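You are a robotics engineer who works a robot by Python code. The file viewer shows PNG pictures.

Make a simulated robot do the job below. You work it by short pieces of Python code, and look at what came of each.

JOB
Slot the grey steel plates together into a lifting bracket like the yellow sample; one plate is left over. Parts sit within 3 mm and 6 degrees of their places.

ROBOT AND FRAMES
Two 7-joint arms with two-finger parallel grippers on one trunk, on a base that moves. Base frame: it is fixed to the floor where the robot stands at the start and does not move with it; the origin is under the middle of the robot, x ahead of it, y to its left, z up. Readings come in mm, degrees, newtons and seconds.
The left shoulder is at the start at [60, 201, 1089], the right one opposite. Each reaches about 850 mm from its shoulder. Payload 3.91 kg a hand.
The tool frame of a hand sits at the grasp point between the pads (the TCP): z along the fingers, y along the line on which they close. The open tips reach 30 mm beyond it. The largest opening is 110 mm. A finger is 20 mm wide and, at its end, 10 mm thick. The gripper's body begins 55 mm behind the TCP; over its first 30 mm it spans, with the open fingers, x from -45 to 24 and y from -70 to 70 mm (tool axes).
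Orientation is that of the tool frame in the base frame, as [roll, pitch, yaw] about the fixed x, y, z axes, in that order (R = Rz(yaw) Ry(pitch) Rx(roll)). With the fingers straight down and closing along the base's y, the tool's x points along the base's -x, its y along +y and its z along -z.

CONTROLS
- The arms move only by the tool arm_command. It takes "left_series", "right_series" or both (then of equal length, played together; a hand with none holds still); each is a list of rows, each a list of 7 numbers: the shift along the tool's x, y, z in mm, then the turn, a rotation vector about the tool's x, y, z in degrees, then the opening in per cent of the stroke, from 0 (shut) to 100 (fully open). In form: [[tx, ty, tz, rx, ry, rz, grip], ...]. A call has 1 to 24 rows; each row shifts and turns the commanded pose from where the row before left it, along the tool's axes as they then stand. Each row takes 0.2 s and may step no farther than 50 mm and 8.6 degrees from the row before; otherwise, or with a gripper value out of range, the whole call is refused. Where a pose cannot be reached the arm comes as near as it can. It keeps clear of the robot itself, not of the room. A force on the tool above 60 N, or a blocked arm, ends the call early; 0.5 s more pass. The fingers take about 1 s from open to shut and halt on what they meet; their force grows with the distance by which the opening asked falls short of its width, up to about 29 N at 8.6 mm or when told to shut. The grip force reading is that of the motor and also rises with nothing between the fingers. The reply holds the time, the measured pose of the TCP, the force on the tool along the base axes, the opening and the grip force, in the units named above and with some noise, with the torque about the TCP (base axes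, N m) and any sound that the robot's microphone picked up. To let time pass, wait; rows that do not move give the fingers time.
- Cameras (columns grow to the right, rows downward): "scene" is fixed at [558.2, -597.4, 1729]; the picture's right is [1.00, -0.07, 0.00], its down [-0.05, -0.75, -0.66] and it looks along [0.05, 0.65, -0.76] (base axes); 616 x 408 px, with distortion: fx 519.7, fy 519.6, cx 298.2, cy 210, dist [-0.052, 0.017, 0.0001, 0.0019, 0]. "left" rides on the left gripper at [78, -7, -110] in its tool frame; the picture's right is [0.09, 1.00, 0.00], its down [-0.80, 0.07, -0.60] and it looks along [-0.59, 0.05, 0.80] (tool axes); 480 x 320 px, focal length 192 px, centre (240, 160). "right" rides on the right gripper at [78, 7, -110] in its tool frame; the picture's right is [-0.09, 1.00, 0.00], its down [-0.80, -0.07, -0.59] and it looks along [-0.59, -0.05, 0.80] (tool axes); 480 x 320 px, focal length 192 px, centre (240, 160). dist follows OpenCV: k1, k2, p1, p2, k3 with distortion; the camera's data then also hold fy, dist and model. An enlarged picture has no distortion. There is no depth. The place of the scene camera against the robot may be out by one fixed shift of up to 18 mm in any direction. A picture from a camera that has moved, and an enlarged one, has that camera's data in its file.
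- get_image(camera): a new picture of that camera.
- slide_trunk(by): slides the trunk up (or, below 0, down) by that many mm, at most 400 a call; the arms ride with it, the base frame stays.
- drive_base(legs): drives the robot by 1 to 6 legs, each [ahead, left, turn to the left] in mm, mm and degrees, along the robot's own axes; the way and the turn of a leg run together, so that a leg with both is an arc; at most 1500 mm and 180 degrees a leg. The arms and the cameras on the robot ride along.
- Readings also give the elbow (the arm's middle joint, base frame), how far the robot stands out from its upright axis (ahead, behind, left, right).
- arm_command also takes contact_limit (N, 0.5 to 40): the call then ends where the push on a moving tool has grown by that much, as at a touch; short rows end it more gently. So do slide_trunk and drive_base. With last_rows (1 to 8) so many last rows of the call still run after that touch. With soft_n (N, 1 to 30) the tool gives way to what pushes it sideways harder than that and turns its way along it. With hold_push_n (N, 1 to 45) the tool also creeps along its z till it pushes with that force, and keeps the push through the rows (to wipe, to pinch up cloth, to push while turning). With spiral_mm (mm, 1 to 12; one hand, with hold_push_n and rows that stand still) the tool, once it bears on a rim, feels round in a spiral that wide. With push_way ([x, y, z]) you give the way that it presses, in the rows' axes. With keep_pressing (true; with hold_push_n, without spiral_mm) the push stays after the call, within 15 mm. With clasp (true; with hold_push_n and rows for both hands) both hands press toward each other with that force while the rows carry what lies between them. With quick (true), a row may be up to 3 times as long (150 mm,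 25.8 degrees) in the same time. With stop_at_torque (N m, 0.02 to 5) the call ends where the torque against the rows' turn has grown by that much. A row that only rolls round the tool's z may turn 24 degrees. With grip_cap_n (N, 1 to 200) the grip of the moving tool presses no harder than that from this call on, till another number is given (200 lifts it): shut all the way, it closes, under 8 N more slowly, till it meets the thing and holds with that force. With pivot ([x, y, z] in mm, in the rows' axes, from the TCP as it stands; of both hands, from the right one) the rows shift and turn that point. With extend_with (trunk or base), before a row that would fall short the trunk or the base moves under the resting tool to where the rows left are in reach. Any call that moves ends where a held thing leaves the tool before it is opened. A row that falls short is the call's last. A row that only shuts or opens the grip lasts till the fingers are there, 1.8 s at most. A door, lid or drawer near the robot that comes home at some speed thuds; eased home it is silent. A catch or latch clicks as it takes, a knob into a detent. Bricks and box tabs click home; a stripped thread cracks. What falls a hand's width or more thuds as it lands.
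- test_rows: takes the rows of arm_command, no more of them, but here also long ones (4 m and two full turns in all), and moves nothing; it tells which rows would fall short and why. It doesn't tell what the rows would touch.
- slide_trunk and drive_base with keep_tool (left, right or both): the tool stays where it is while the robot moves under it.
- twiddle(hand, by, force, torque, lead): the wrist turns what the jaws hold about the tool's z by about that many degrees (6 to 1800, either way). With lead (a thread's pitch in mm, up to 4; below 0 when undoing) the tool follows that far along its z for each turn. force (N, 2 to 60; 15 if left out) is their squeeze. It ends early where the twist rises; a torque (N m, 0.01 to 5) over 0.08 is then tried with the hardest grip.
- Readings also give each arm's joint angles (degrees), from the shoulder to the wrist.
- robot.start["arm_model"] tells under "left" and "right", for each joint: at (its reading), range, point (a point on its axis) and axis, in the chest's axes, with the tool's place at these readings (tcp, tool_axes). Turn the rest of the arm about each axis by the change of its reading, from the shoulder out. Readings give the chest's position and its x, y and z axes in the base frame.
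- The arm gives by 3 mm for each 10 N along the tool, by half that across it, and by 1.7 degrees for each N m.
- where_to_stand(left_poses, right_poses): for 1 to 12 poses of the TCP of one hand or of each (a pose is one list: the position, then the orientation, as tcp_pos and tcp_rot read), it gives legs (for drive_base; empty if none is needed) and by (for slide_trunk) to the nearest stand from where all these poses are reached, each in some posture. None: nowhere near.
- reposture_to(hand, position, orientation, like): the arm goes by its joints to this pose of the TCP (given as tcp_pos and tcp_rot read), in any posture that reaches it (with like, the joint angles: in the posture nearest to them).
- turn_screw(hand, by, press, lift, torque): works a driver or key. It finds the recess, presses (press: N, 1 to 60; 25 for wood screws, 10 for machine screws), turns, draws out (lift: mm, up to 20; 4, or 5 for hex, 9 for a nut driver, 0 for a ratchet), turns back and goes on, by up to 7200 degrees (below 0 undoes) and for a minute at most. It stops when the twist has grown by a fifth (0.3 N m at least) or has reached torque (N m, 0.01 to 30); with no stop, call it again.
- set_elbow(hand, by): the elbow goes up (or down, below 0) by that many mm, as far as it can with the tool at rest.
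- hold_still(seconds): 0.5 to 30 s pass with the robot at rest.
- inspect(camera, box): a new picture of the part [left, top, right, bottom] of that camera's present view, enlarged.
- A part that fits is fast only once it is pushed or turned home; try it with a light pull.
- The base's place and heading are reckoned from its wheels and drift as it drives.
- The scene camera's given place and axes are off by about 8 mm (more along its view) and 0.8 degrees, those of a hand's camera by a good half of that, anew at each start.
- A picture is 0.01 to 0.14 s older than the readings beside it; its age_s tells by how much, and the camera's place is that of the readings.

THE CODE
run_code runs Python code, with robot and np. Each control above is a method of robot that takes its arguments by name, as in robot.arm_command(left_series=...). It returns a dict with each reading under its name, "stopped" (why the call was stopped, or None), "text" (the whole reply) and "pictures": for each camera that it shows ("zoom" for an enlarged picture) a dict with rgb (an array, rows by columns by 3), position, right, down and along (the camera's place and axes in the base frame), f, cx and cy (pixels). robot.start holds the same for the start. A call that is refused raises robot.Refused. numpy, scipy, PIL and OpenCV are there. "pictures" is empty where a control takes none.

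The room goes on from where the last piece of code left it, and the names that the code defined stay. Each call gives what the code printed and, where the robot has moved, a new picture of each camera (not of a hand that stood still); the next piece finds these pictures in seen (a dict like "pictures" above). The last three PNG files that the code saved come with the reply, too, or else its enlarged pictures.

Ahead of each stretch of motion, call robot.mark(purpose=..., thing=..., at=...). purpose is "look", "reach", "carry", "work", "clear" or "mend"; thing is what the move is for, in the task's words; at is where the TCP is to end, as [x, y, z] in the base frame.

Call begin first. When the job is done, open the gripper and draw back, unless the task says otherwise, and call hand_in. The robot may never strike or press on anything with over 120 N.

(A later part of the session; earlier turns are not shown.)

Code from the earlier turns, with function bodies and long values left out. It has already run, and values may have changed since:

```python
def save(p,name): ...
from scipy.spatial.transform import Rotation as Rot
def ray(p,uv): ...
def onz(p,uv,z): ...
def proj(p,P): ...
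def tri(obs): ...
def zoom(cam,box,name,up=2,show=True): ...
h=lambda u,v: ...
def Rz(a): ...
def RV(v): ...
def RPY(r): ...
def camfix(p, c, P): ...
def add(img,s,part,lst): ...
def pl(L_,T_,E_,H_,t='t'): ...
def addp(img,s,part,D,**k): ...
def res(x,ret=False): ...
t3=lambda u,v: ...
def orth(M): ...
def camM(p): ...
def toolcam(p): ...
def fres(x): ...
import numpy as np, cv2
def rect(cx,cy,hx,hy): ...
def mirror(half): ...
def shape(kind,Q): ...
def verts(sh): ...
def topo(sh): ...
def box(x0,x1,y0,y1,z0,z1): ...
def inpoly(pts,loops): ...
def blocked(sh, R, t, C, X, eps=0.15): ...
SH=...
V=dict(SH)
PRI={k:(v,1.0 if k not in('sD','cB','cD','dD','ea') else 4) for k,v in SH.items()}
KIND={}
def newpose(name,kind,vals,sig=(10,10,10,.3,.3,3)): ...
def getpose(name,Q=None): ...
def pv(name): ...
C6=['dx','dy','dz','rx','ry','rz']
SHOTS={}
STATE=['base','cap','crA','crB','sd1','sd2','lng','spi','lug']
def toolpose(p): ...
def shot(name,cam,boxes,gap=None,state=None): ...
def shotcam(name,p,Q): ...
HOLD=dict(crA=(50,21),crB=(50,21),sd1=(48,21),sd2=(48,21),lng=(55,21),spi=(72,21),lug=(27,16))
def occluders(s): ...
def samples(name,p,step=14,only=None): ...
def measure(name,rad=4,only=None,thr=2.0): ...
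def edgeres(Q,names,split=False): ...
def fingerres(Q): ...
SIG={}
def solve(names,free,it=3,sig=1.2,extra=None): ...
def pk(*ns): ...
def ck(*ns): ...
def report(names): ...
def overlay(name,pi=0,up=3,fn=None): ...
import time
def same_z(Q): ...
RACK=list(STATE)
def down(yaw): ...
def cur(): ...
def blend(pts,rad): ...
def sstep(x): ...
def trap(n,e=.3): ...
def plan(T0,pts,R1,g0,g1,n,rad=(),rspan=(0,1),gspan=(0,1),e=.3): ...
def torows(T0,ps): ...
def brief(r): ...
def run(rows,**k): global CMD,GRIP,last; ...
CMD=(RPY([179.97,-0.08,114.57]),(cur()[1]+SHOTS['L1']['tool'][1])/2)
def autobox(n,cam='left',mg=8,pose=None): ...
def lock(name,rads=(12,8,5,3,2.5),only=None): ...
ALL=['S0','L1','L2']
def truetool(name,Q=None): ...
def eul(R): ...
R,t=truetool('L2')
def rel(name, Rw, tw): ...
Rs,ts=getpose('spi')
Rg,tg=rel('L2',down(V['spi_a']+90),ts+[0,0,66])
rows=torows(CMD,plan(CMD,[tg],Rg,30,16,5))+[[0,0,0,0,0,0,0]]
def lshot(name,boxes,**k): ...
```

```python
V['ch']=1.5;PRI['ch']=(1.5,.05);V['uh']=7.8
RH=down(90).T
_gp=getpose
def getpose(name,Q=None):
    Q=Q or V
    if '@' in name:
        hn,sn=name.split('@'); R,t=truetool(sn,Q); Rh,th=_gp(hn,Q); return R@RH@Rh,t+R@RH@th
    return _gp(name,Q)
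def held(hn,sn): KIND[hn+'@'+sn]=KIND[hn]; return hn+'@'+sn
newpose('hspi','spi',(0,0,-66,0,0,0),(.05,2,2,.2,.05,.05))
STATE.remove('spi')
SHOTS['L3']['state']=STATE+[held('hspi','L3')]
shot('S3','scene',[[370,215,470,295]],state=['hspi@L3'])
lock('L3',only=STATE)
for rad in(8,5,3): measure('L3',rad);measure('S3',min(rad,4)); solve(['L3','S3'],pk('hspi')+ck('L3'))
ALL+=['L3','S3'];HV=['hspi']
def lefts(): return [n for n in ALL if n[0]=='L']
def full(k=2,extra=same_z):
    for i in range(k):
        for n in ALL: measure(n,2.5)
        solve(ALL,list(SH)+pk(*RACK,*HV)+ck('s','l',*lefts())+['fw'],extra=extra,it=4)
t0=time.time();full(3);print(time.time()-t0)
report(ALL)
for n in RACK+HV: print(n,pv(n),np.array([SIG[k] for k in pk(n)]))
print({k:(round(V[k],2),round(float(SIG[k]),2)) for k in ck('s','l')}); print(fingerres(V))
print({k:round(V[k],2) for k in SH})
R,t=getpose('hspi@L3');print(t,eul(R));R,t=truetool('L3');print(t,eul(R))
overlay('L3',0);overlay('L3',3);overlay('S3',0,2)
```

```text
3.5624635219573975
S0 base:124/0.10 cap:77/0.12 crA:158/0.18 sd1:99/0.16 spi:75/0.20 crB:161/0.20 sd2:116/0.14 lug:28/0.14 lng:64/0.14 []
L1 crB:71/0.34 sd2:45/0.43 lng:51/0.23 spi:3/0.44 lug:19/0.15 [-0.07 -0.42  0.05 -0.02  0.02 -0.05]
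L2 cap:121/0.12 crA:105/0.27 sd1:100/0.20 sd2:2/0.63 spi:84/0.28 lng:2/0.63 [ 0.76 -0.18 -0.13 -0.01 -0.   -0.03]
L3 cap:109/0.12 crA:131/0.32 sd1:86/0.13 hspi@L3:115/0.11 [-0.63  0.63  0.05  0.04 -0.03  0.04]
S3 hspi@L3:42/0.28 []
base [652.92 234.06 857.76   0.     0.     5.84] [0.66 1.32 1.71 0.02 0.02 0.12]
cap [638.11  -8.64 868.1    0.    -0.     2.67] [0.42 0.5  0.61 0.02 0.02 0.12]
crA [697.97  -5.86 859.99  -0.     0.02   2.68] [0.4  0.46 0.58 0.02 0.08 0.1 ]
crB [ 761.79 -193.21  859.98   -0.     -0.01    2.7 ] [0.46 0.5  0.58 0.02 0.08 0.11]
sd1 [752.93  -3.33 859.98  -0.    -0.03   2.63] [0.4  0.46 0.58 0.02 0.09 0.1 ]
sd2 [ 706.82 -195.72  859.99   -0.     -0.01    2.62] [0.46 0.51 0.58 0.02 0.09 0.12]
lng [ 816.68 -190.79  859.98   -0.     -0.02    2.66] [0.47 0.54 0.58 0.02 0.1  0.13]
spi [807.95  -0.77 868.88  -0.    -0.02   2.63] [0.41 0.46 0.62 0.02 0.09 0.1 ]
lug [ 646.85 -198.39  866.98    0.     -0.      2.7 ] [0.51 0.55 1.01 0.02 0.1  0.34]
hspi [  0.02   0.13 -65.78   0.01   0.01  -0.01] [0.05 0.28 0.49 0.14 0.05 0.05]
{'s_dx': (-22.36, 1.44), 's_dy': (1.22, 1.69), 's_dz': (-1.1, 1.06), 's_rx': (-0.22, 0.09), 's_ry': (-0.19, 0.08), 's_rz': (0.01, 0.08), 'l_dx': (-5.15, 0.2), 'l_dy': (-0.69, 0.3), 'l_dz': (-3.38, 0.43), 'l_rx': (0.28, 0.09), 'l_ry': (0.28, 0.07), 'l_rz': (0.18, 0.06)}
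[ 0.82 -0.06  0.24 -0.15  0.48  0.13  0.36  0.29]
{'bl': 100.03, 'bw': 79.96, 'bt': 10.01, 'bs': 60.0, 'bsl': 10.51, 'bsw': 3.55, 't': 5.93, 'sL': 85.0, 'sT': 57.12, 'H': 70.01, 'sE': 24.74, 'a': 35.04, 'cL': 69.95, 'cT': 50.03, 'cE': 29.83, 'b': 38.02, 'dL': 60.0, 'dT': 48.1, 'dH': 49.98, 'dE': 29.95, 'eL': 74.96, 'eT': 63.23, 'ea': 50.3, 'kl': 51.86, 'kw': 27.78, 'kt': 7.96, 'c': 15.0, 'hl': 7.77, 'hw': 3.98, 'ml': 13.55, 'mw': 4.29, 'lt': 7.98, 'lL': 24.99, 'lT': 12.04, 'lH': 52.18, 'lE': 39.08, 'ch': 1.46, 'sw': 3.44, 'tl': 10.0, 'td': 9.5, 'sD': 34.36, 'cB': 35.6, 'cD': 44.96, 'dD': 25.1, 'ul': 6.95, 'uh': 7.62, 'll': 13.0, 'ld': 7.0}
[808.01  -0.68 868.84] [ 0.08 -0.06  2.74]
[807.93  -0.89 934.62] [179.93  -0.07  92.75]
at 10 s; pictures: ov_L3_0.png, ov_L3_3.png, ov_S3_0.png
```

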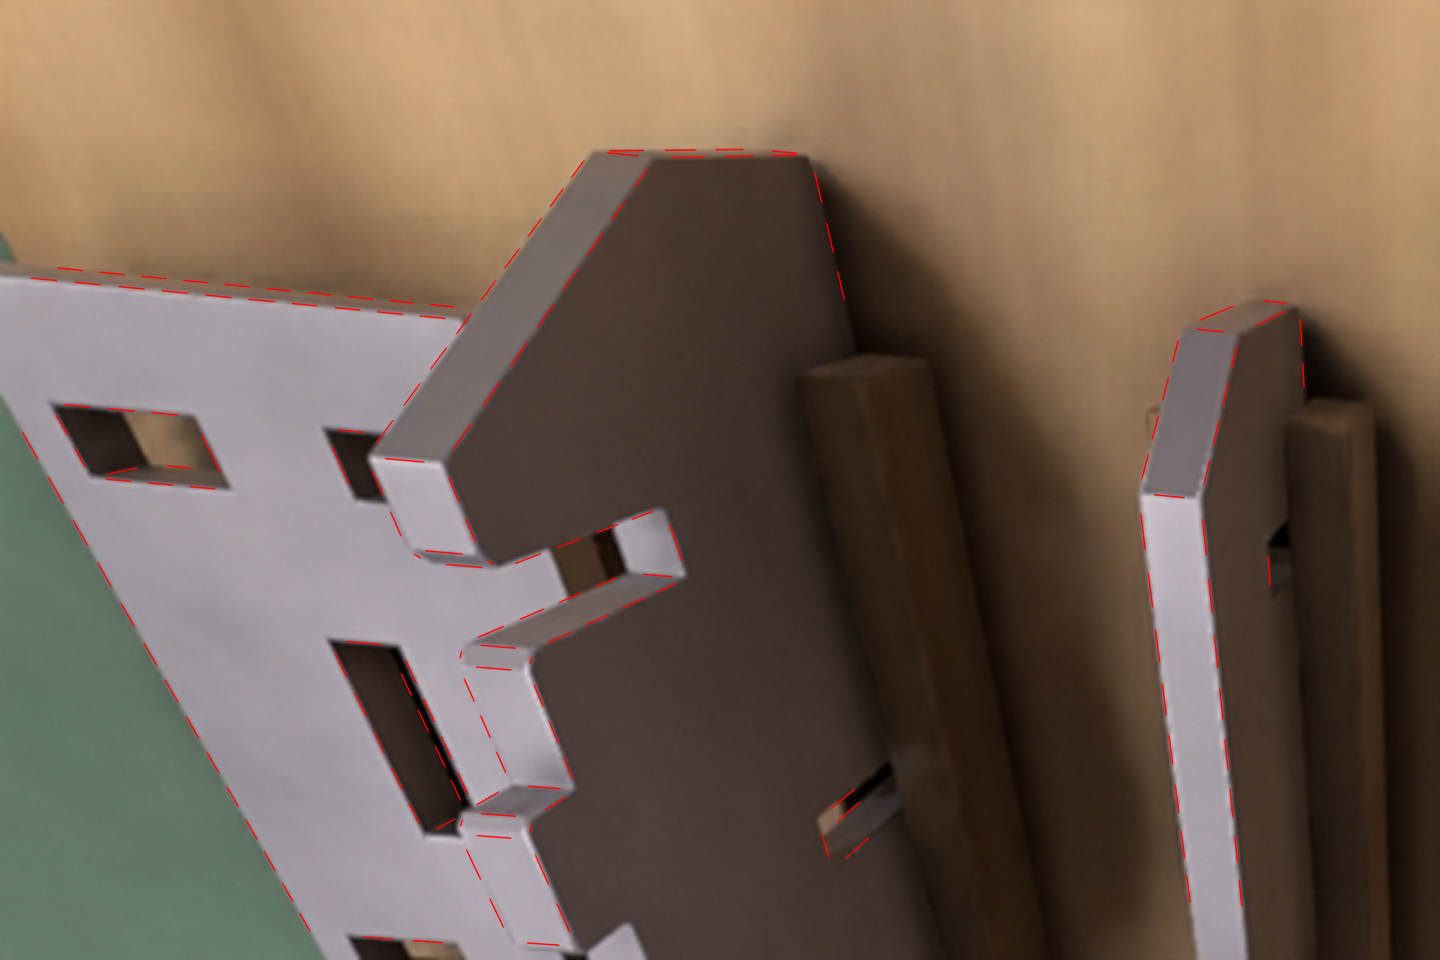

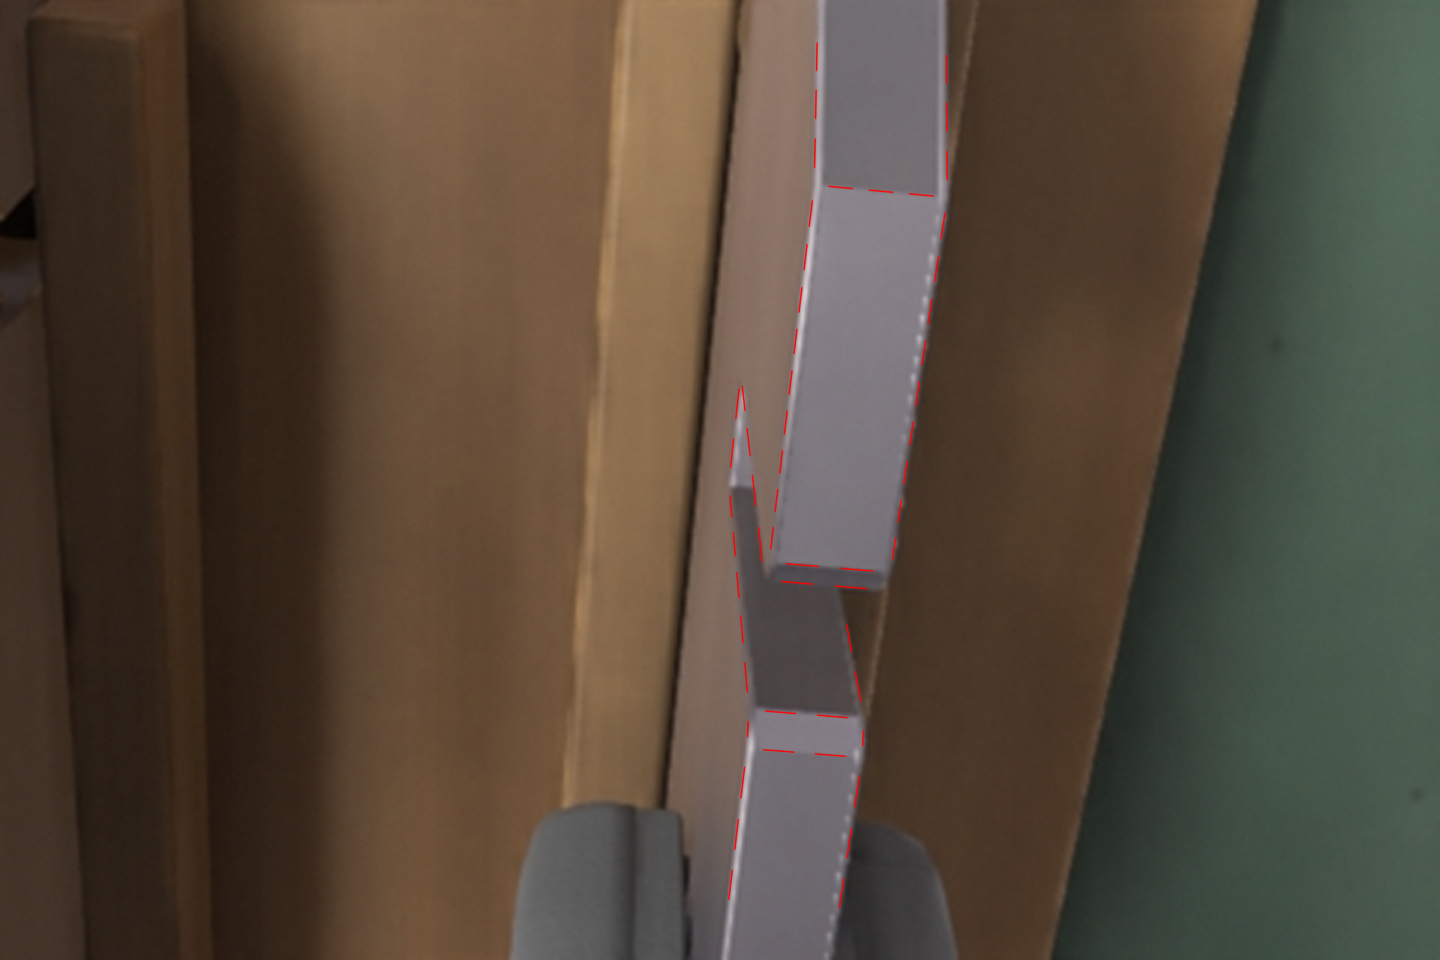

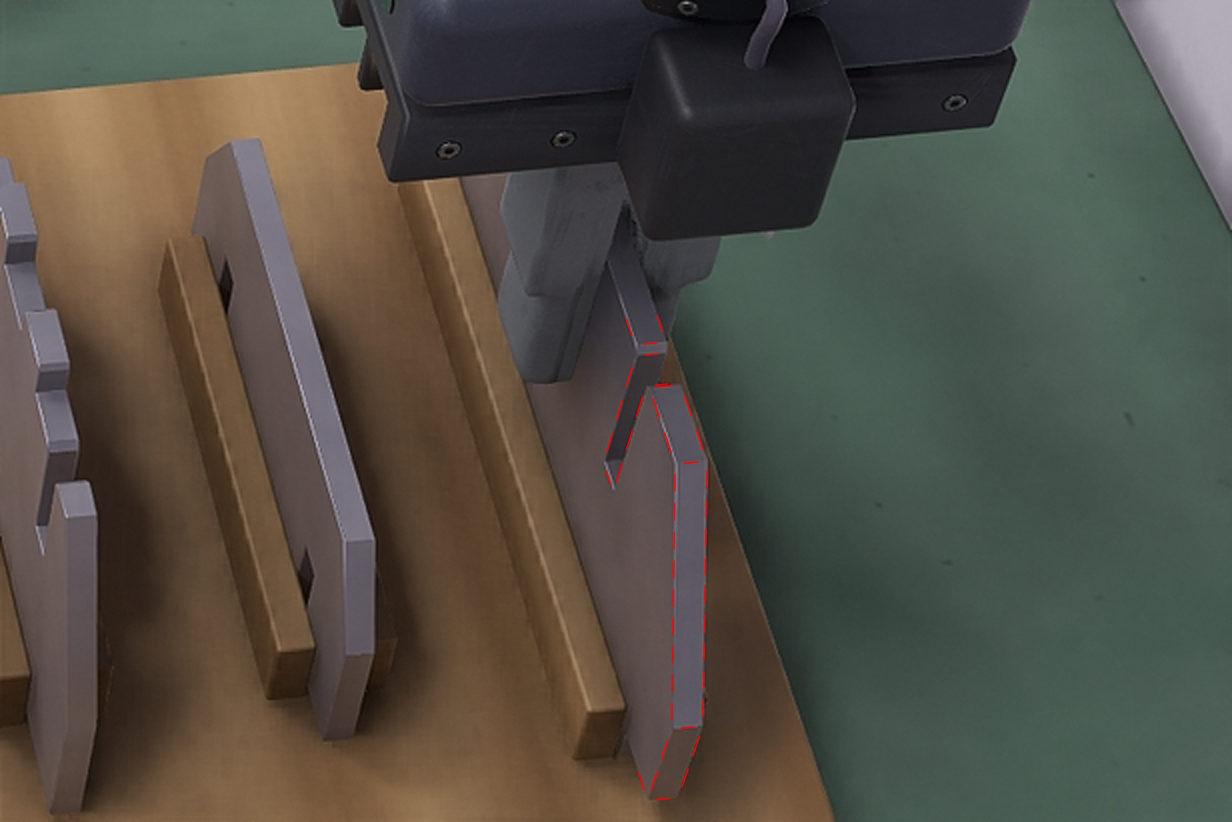

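```python
def edgepts(kind,step=4):
    sh=shape(kind,V);X=verts(sh);E,_=topo(sh)
    return np.concatenate([X[a]+(X[b]-X[a])*np.linspace(0,1,2+int(np.linalg.norm(X[b]-X[a])//step))[:,None] for a,b in E])
def clearance(ps,hn=None,skip=()):
    ob=[]
    for n in STATE:
        if n in skip: continue
        X=verts(shape(KIND[n],V));ob.append((n,X.min(0),X.max(0))+getpose(n))
    for n,(hl_,hh) in HOLD.items():
        R,t=getpose(n);t=t.copy();t[2]=V['crA_z'];ob.append(('H'+n,np.array([-14,-hl_,0]),np.array([14,hl_,hh+2]),R,t))
    ob.append(('sample',np.array([-82,-102,0]),np.array([82,102,132]),Rz(6),np.array([459,290,858.])))
    out=[]
    for R,t,g in ps:
        gp=max(g*1.1,6)/2
        X=np.array([[x,s*y,z] for x in(-10,0,10) for s in(-1,1) for y,z in((gp,30),(gp+5,30),(gp+10,30),(gp+10,15),(gp+16,5),(gp+20,-50))]+[[x,y,-55] for x in(-45,24) for y in np.linspace(-70,70,15)])
        if hn: Rh,th=getpose(hn);X=np.r_[X,(edgepts(KIND[hn])@Rh.T+th)@RH.T]
        X=X@R.T+t; d=[]
        for n,lo,hi,Ro,to in ob:
            x=(X-to)@Ro; d.append((float(np.linalg.norm(np.maximum(0,np.maximum(lo-x,x-hi)),axis=1).min()),n))
        m=min(d);out.append(f'{m[1]}:{m[0]:.0f}')
    print(' '.join(out))
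def toolfor(hn,Rp,tp):
    Rh,th=getpose(hn);R=Rp@Rh.T@RH.T;return R,tp-R@RH@th
Rb,tb=getpose('base')
Rg,tg=rel('L3',*toolfor('hspi',Rb,tb+[0,0,19]))
zc=1035
ps=plan(CMD,[np.r_[CMD[1][:2],zc],np.r_[tg[:2],zc-15],tg],Rg,0,0,20,rad=[(60,80),(110,65)],rspan=(.3,.85),e=.38)
clearance(ps,'hspi');rows=torows(CMD,ps);print(np.abs(np.array(rows)).max(0));tr=robot.test_rows(left_series=rows)['text'];print(tr)
if tr.startswith('every'):
    robot.mark(purpose='carry',thing='grey spine plate',at=[float(x) for x in tg-[0,0,19]])
    run(rows)
    lshot('L4',[[100,0,260,107],[240,0,400,107],[100,90,260,197],[240,90,400,197],[190,0,310,80],[185,60,305,140]],state=STATE+[held('hspi','L4')])
    shot('S4','scene',[[275,140,385,222],[280,150,370,210]],state=['base','hspi@L4'])
    overlay('L4',0);overlay('L4',4);overlay('S4',1,2)
```

```text
Hspi:0 Hspi:0 Hspi:1 Hspi:19 lng:41 sd1:51 sd1:51 sd1:47 sd1:44 crA:42 crA:29 crA:25 crA:31 crA:50 base:68 base:51 base:34 base:21 base:12 base:9
[24.18 14.17 21.75  0.01  0.01  0.33  0.  ]
every row is in reach
{'stopped': None, 'clock': 14.1, 'left_tcp_pos': [652.6, 233.7, 941.7], 'left_tcp_rot': [-179.7, 0.0, 95.7], 'left_contact_force': [-0.1, 0.2, -4.3], 'left_ft_torque': [-0.03, -0.01, 0.01], 'left_finger_gap': 6.2, 'left_gripper_force': 29.3, 'left_joint angles': [80.7, 19.6, -18.2, 92.1, 10.9, 49.8, -121.4]} ["left joints allow a turn about the tool's z of: [60.0, -330.0]"]
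cmd [652.84 233.11 942.21] [-179.94    0.02   95.64]
L4 [652.06 233.75 941.98] [-179.77    0.16   95.75]
at 14 s; pictures: scene, left, ov_L4_0.png, ov_L4_4.png, ov_S4_1.png
```

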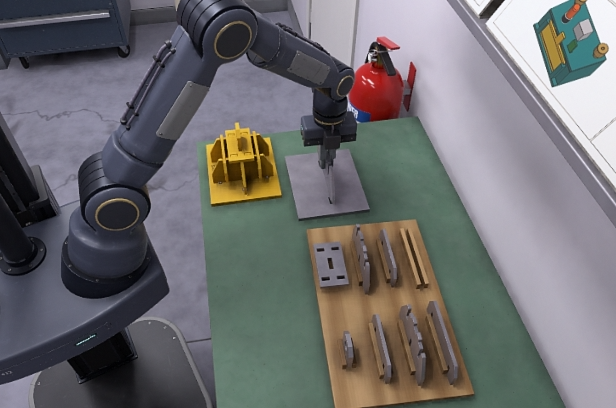

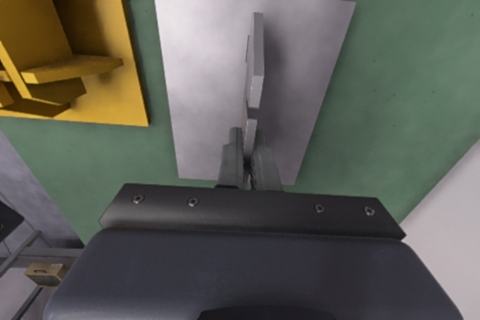

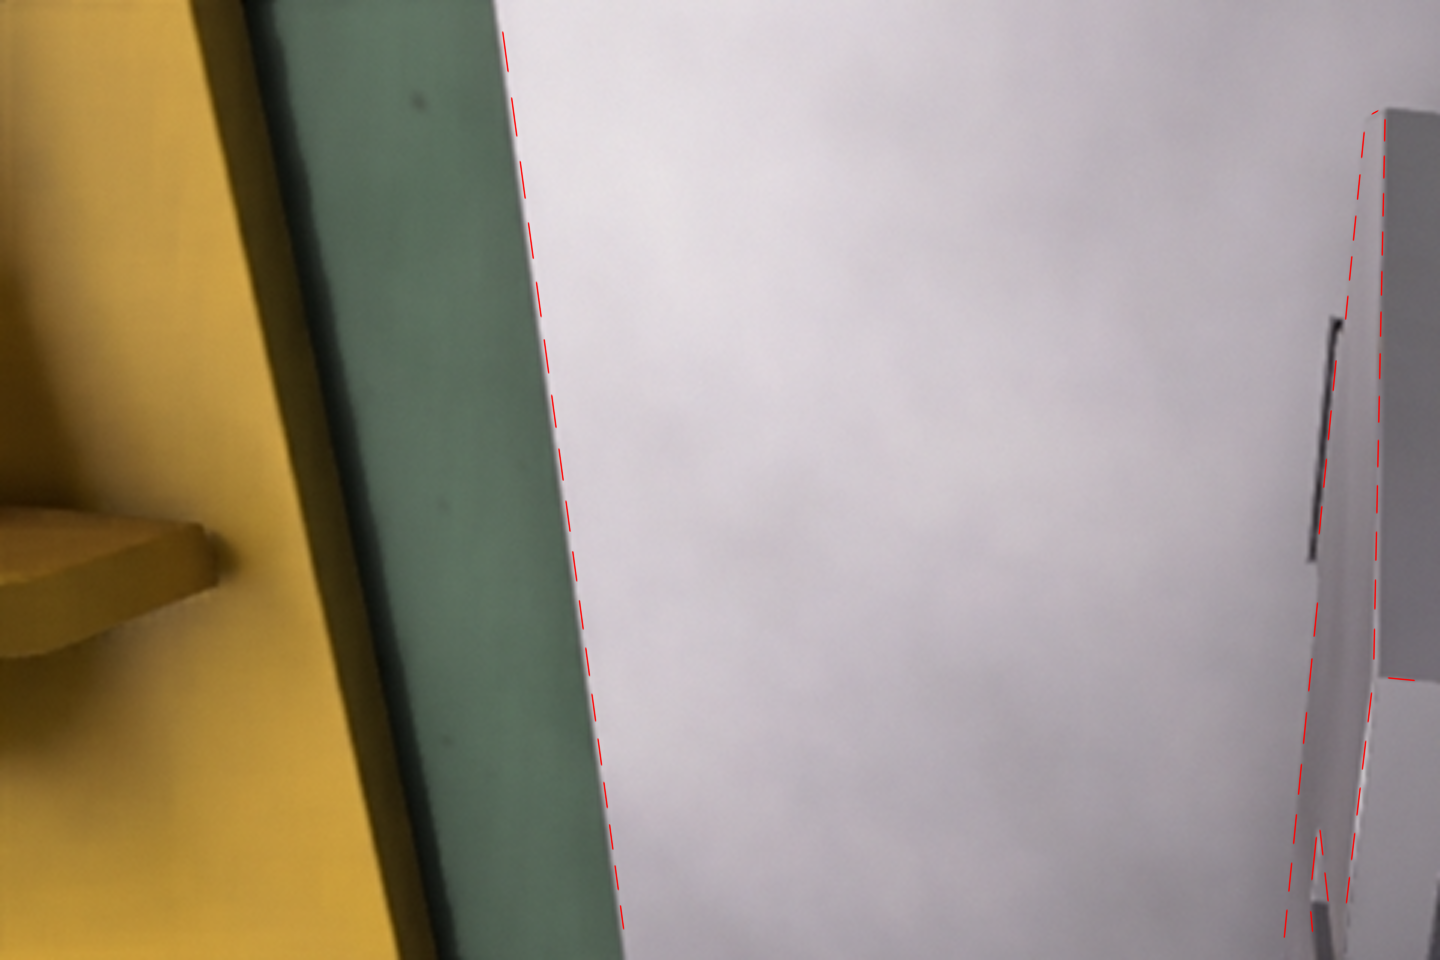

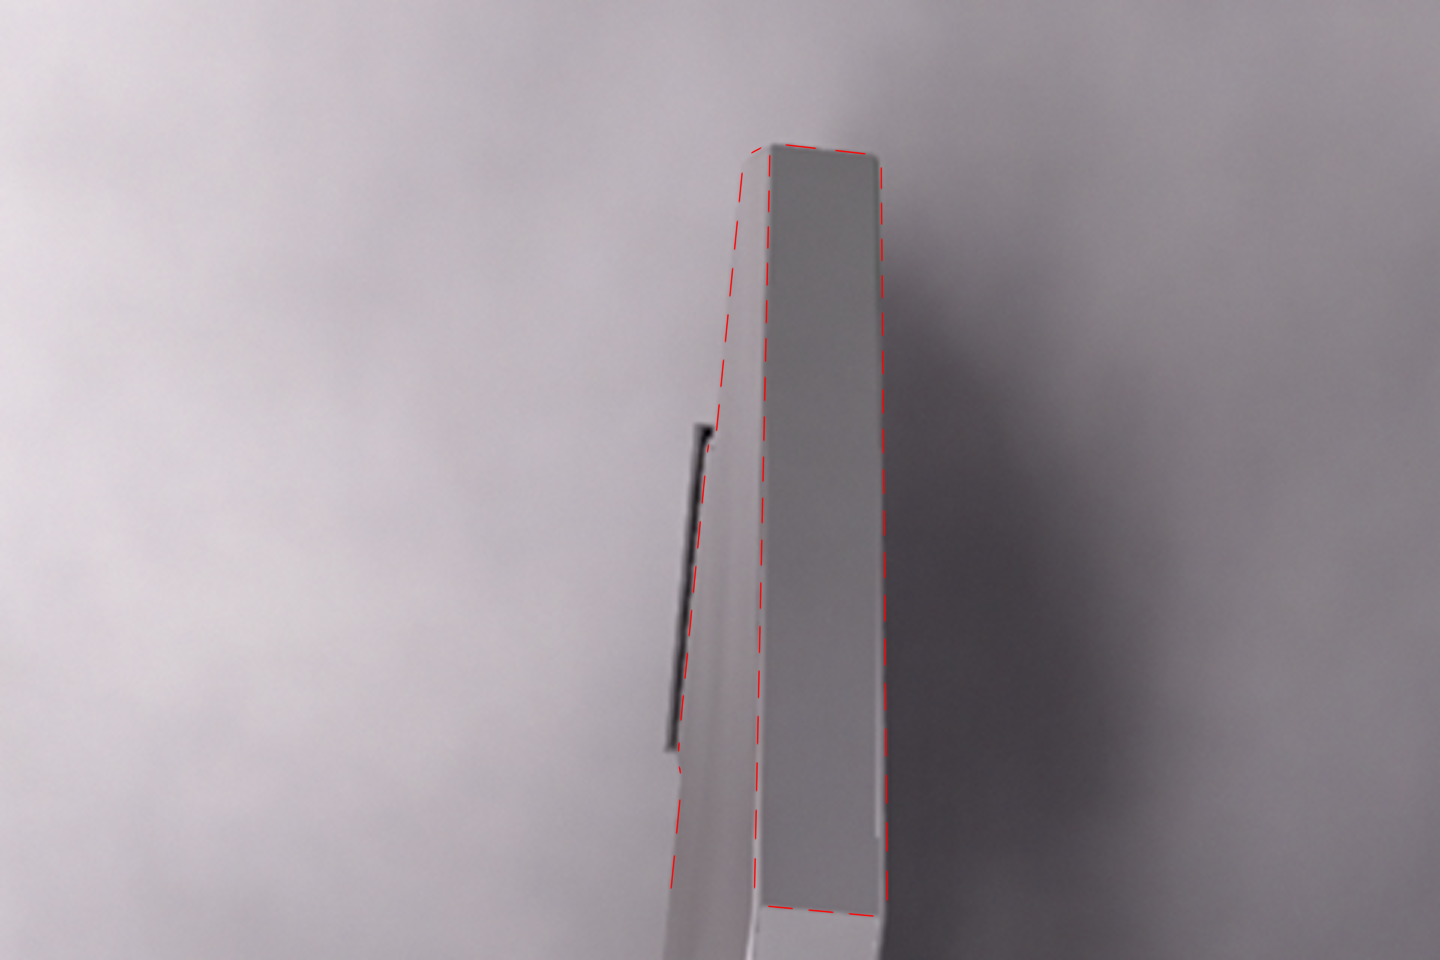

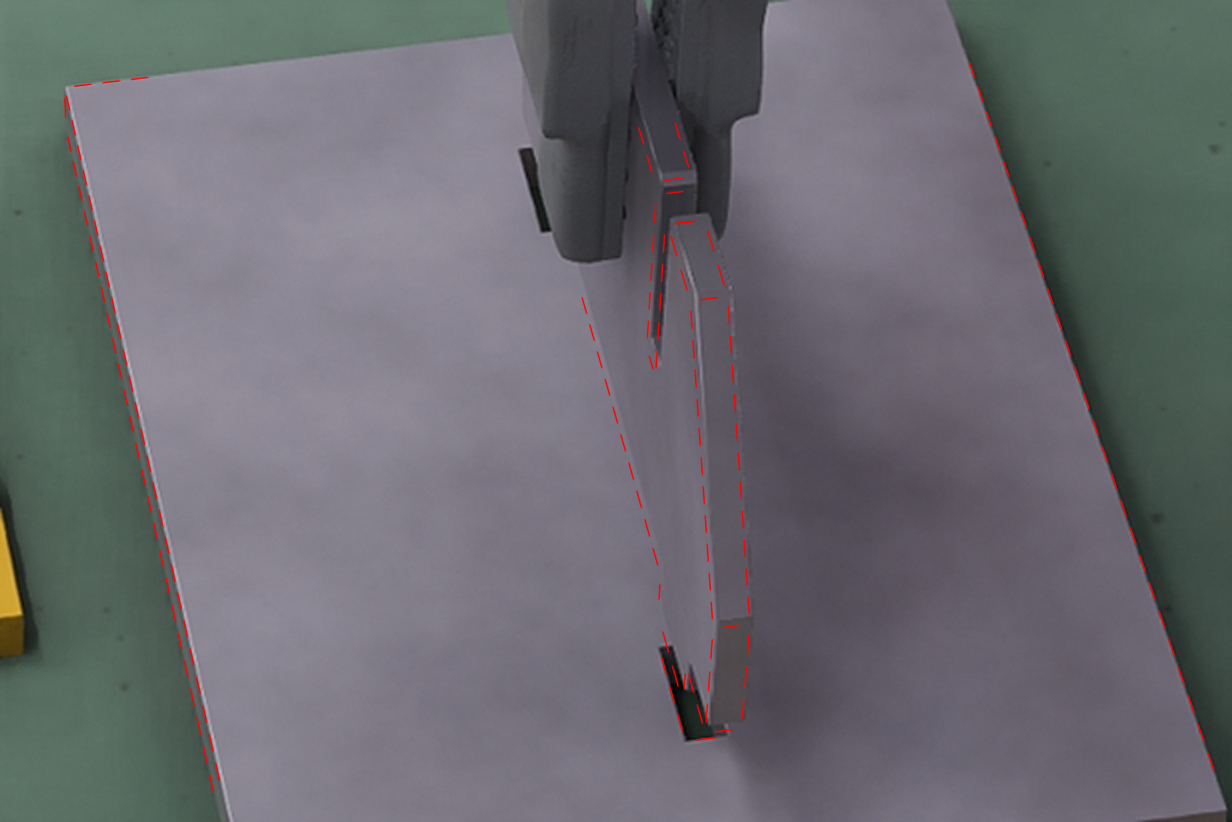

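```python
V['td']=9;PRI['td']=(9,.3)
for rad in(8,5,3):
    measure('L4',rad);measure('S4',min(rad,5)); solve(['S0','L4','S4'],pk('base')+ck('L4'))
ALL+=['L4','S4'];full(2)
report(ALL[-4:])
for n in ['base']+HV: print(n,pv(n),np.array([SIG[k] for k in pk(n)]))
print({k:(round(V[k],2),round(float(SIG[k]),2)) for k in ck('s','l')})
def inbase(n,ref='base'):
    Rb,tb=getpose(ref);R,t=getpose(n);print(n,'in',ref,Rb.T@(t-tb),eul(Rb.T@R))
inbase('hspi@L4');R,t=truetool('L4');print(t,eul(R))
overlay('L4',2);overlay('L4',4);overlay('S4',1,2)
```

```text
L3 cap:108/0.13 crA:131/0.33 sd1:84/0.14 hspi@L3:124/0.33 [-0.85  0.5  -0.13  0.03 -0.04  0.06]
S3 hspi@L3:42/0.28 []
L4 base:97/0.17 hspi@L4:289/0.22 [0.49 0.45 0.33 0.03 0.1  0.01]
S4 base:206/0.07 hspi@L4:108/0.19 []
base [652.7  233.92 857.52  -0.     0.     5.9 ] [0.42 0.61 0.69 0.02 0.02 0.07]
hspi [  0.01   0.1  -65.52  -0.05   0.03   0.01] [0.05 0.27 0.45 0.12 0.04 0.04]
{'s_dx': (-23.08, 1.21), 's_dy': (1.48, 1.36), 's_dz': (-1.03, 0.85), 's_rx': (-0.23, 0.07), 's_ry': (-0.16, 0.06), 's_rz': (-0.05, 0.06), 'l_dx': (-5.06, 0.16), 'l_dy': (-0.51, 0.27), 'l_dz': (-3.34, 0.42), 'l_rx': (0.35, 0.08), 'l_ry': (0.26, 0.05), 'l_rz': (0.19, 0.05)}
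hspi@L4 in base [-0.49  0.27 19.27] [-0.16  0.36 -0.14]
[652.55 234.2  942.31] [-179.67    0.11   95.76]
at 14 s; pictures: ov_L4_2.png, ov_L4_4.png, ov_S4_1.png
```

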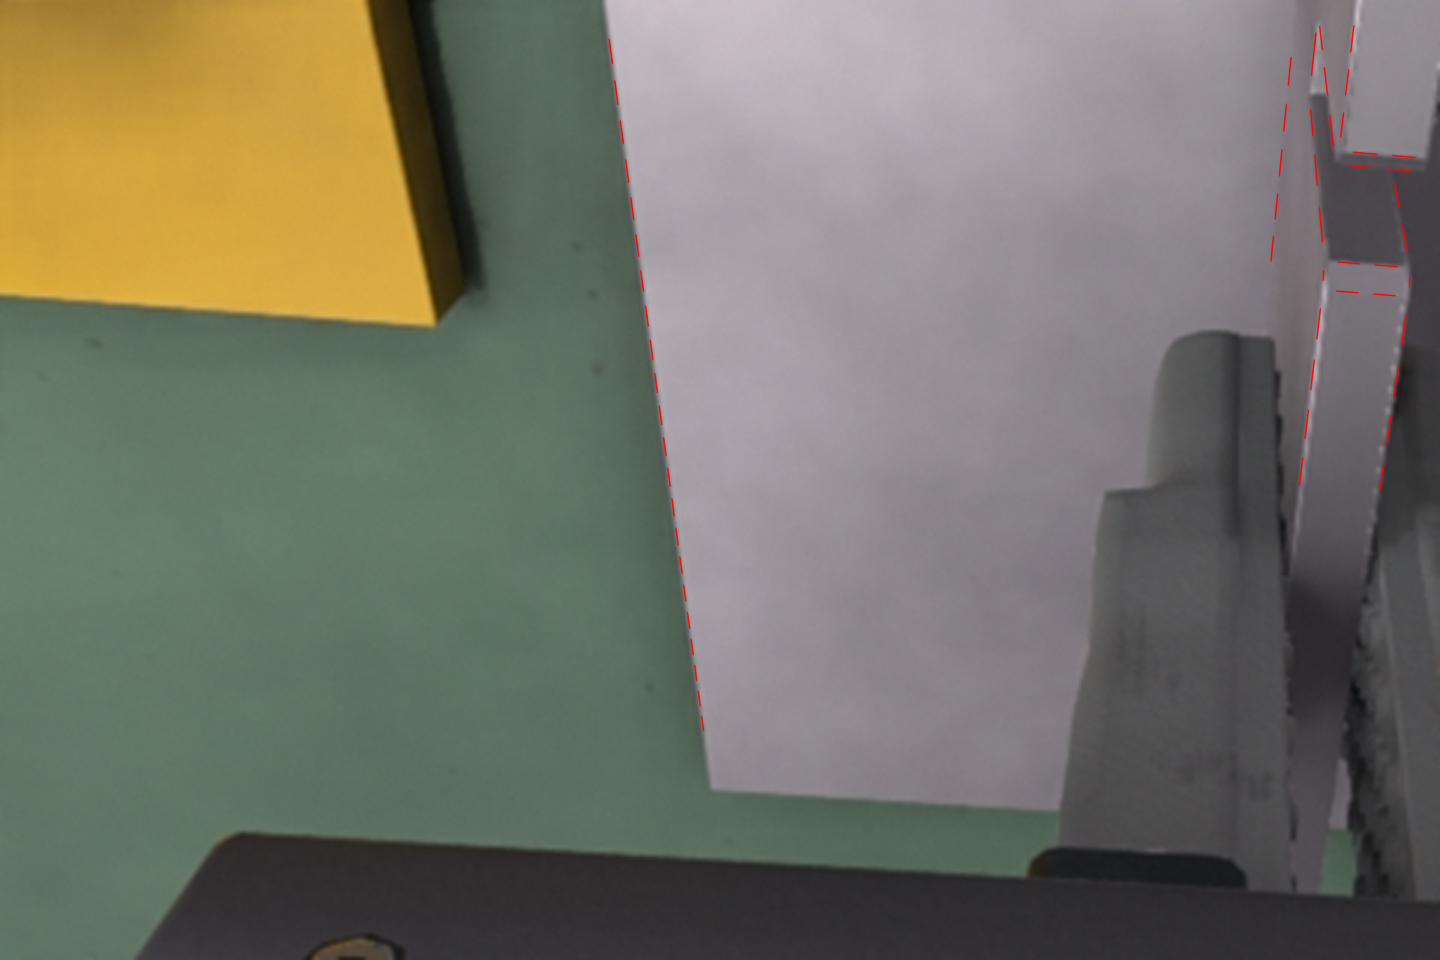

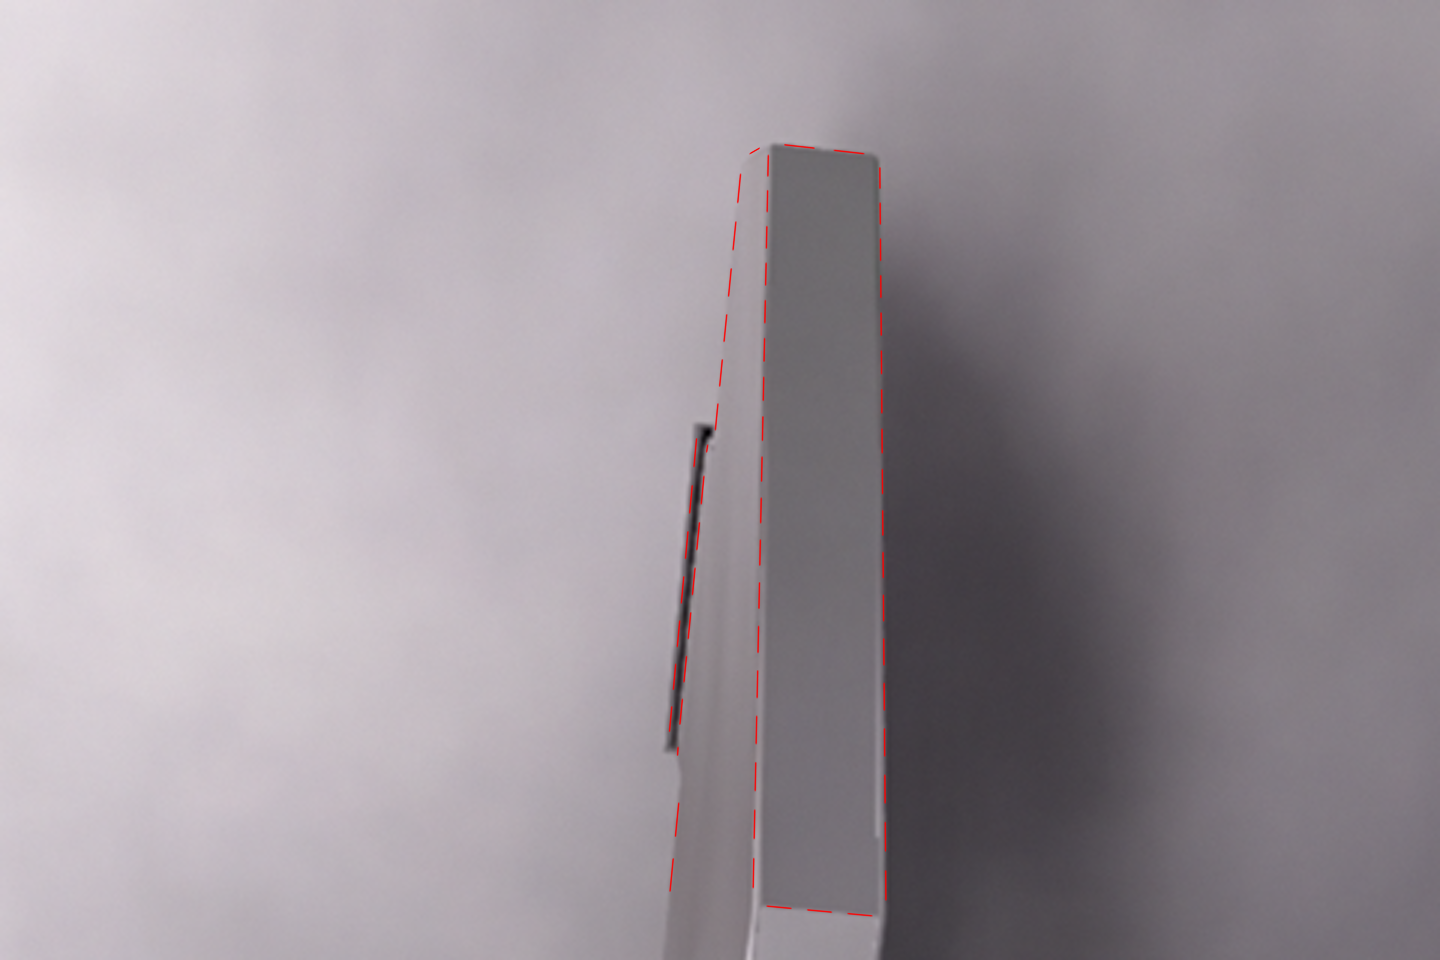

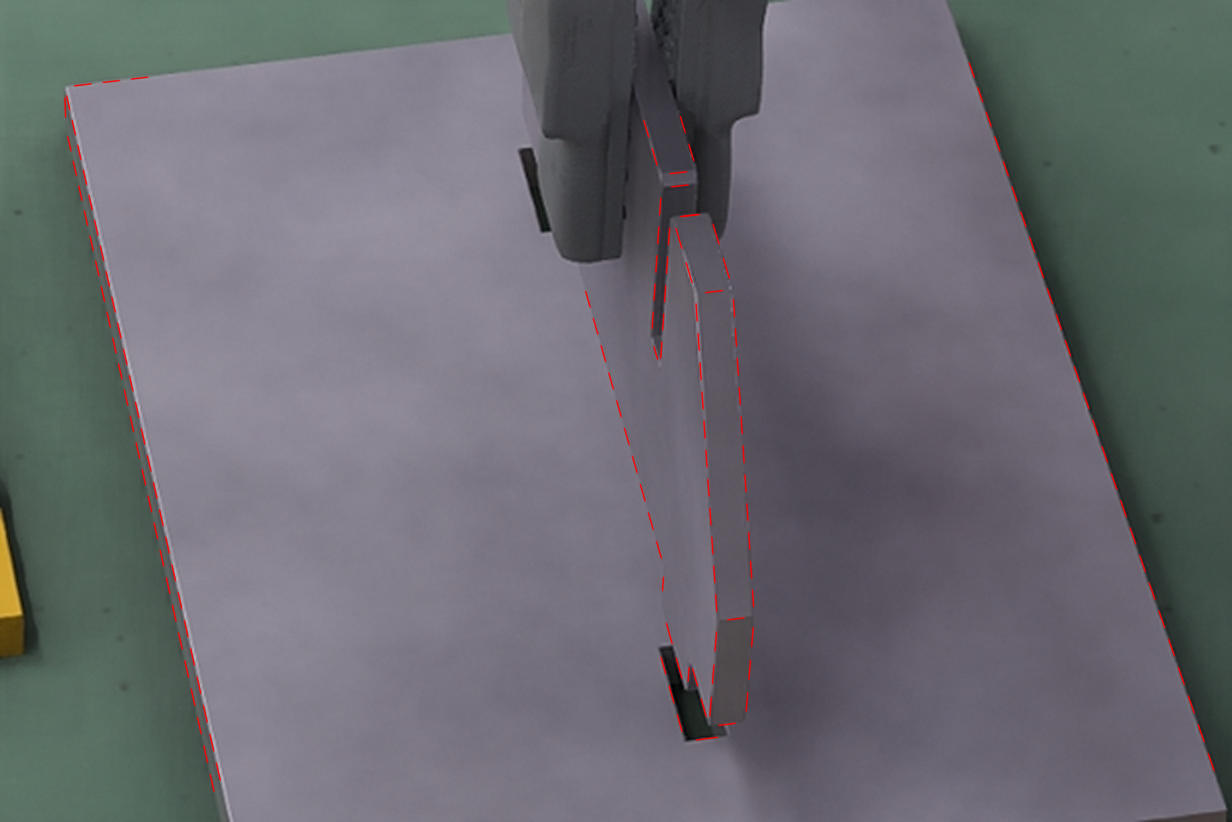

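```python
def insert(sn,hn,Rp,tp,h1,over=2.5,limit=10,step=4.5,n1=2):
    Rg,tg=rel(sn,*toolfor(hn,Rp,tp))
    ps=plan(CMD,[tg+[0,0,h1]],Rg,0,0,n1,e=.01)
    m=int(np.ceil((h1+over)/step)); ps+=[(Rg,tg+[0,0,z],0) for z in np.linspace(h1,-over,m+1)[1:]]
    rows=torows(CMD,ps); print('seat tcp',toolfor(hn,Rp,tp)[1],len(rows))
    return run(rows,contact_limit=limit)
Rb,tb=getpose('base')
insert('L4','hspi',Rb,tb,12.5,step=3.5)
BX=[[100,0,260,107],[240,0,400,107],[100,90,260,197],[240,90,400,197],[190,0,310,80],[185,60,305,140]]
lshot('L5',BX,state=STATE+[held('hspi','L5')])
shot('S5','scene',[[275,140,385,222],[280,150,370,210]],state=['base','hspi@L5'])
for rad in(8,5,3,2.5):
    measure('L5',rad);measure('S5',min(rad,5)); solve(['L5','S5'],ck('L5'))
report(['L5','S5']);inbase('hspi@L5')
overlay('L5',4);overlay('S5',1,2)
```

```text
seat tcp [652.68 233.76 923.05] 7
{'stopped': None, 'clock': 15.9, 'left_tcp_pos': [653.1, 234.5, 923.1], 'left_tcp_rot': [179.7, 0.0, 95.7], 'left_contact_force': [0.1, 0.8, 3.0], 'left_ft_torque': [-0.46, -0.02, -0.06], 'left_finger_gap': 6.2, 'left_gripper_force': 28.9, 'left_joint angles': [81.1, 21.6, -17.7, 93.1, 12.1, 46.5, -122.2]} ["left joints allow a turn about the tool's z of: [80.0, -330.0]"]
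cmd [652.97 232.67 920.45] [179.71  -0.15  95.79]
L5 [653.59 234.1  923.32] [179.67  -0.01  95.81]
L5 base:99/0.16 hspi@L5:298/0.29 [-0.92 -0.25  0.23  0.03  0.15 -0.01]
S5 base:198/0.07 hspi@L5:109/0.23 []
hspi@L5 in base [0.2  0.11 0.5 ] [ 0.01 -0.16 -0.09]
at 16 s; pictures: scene, left, ov_L5_4.png, ov_S5_1.png
```

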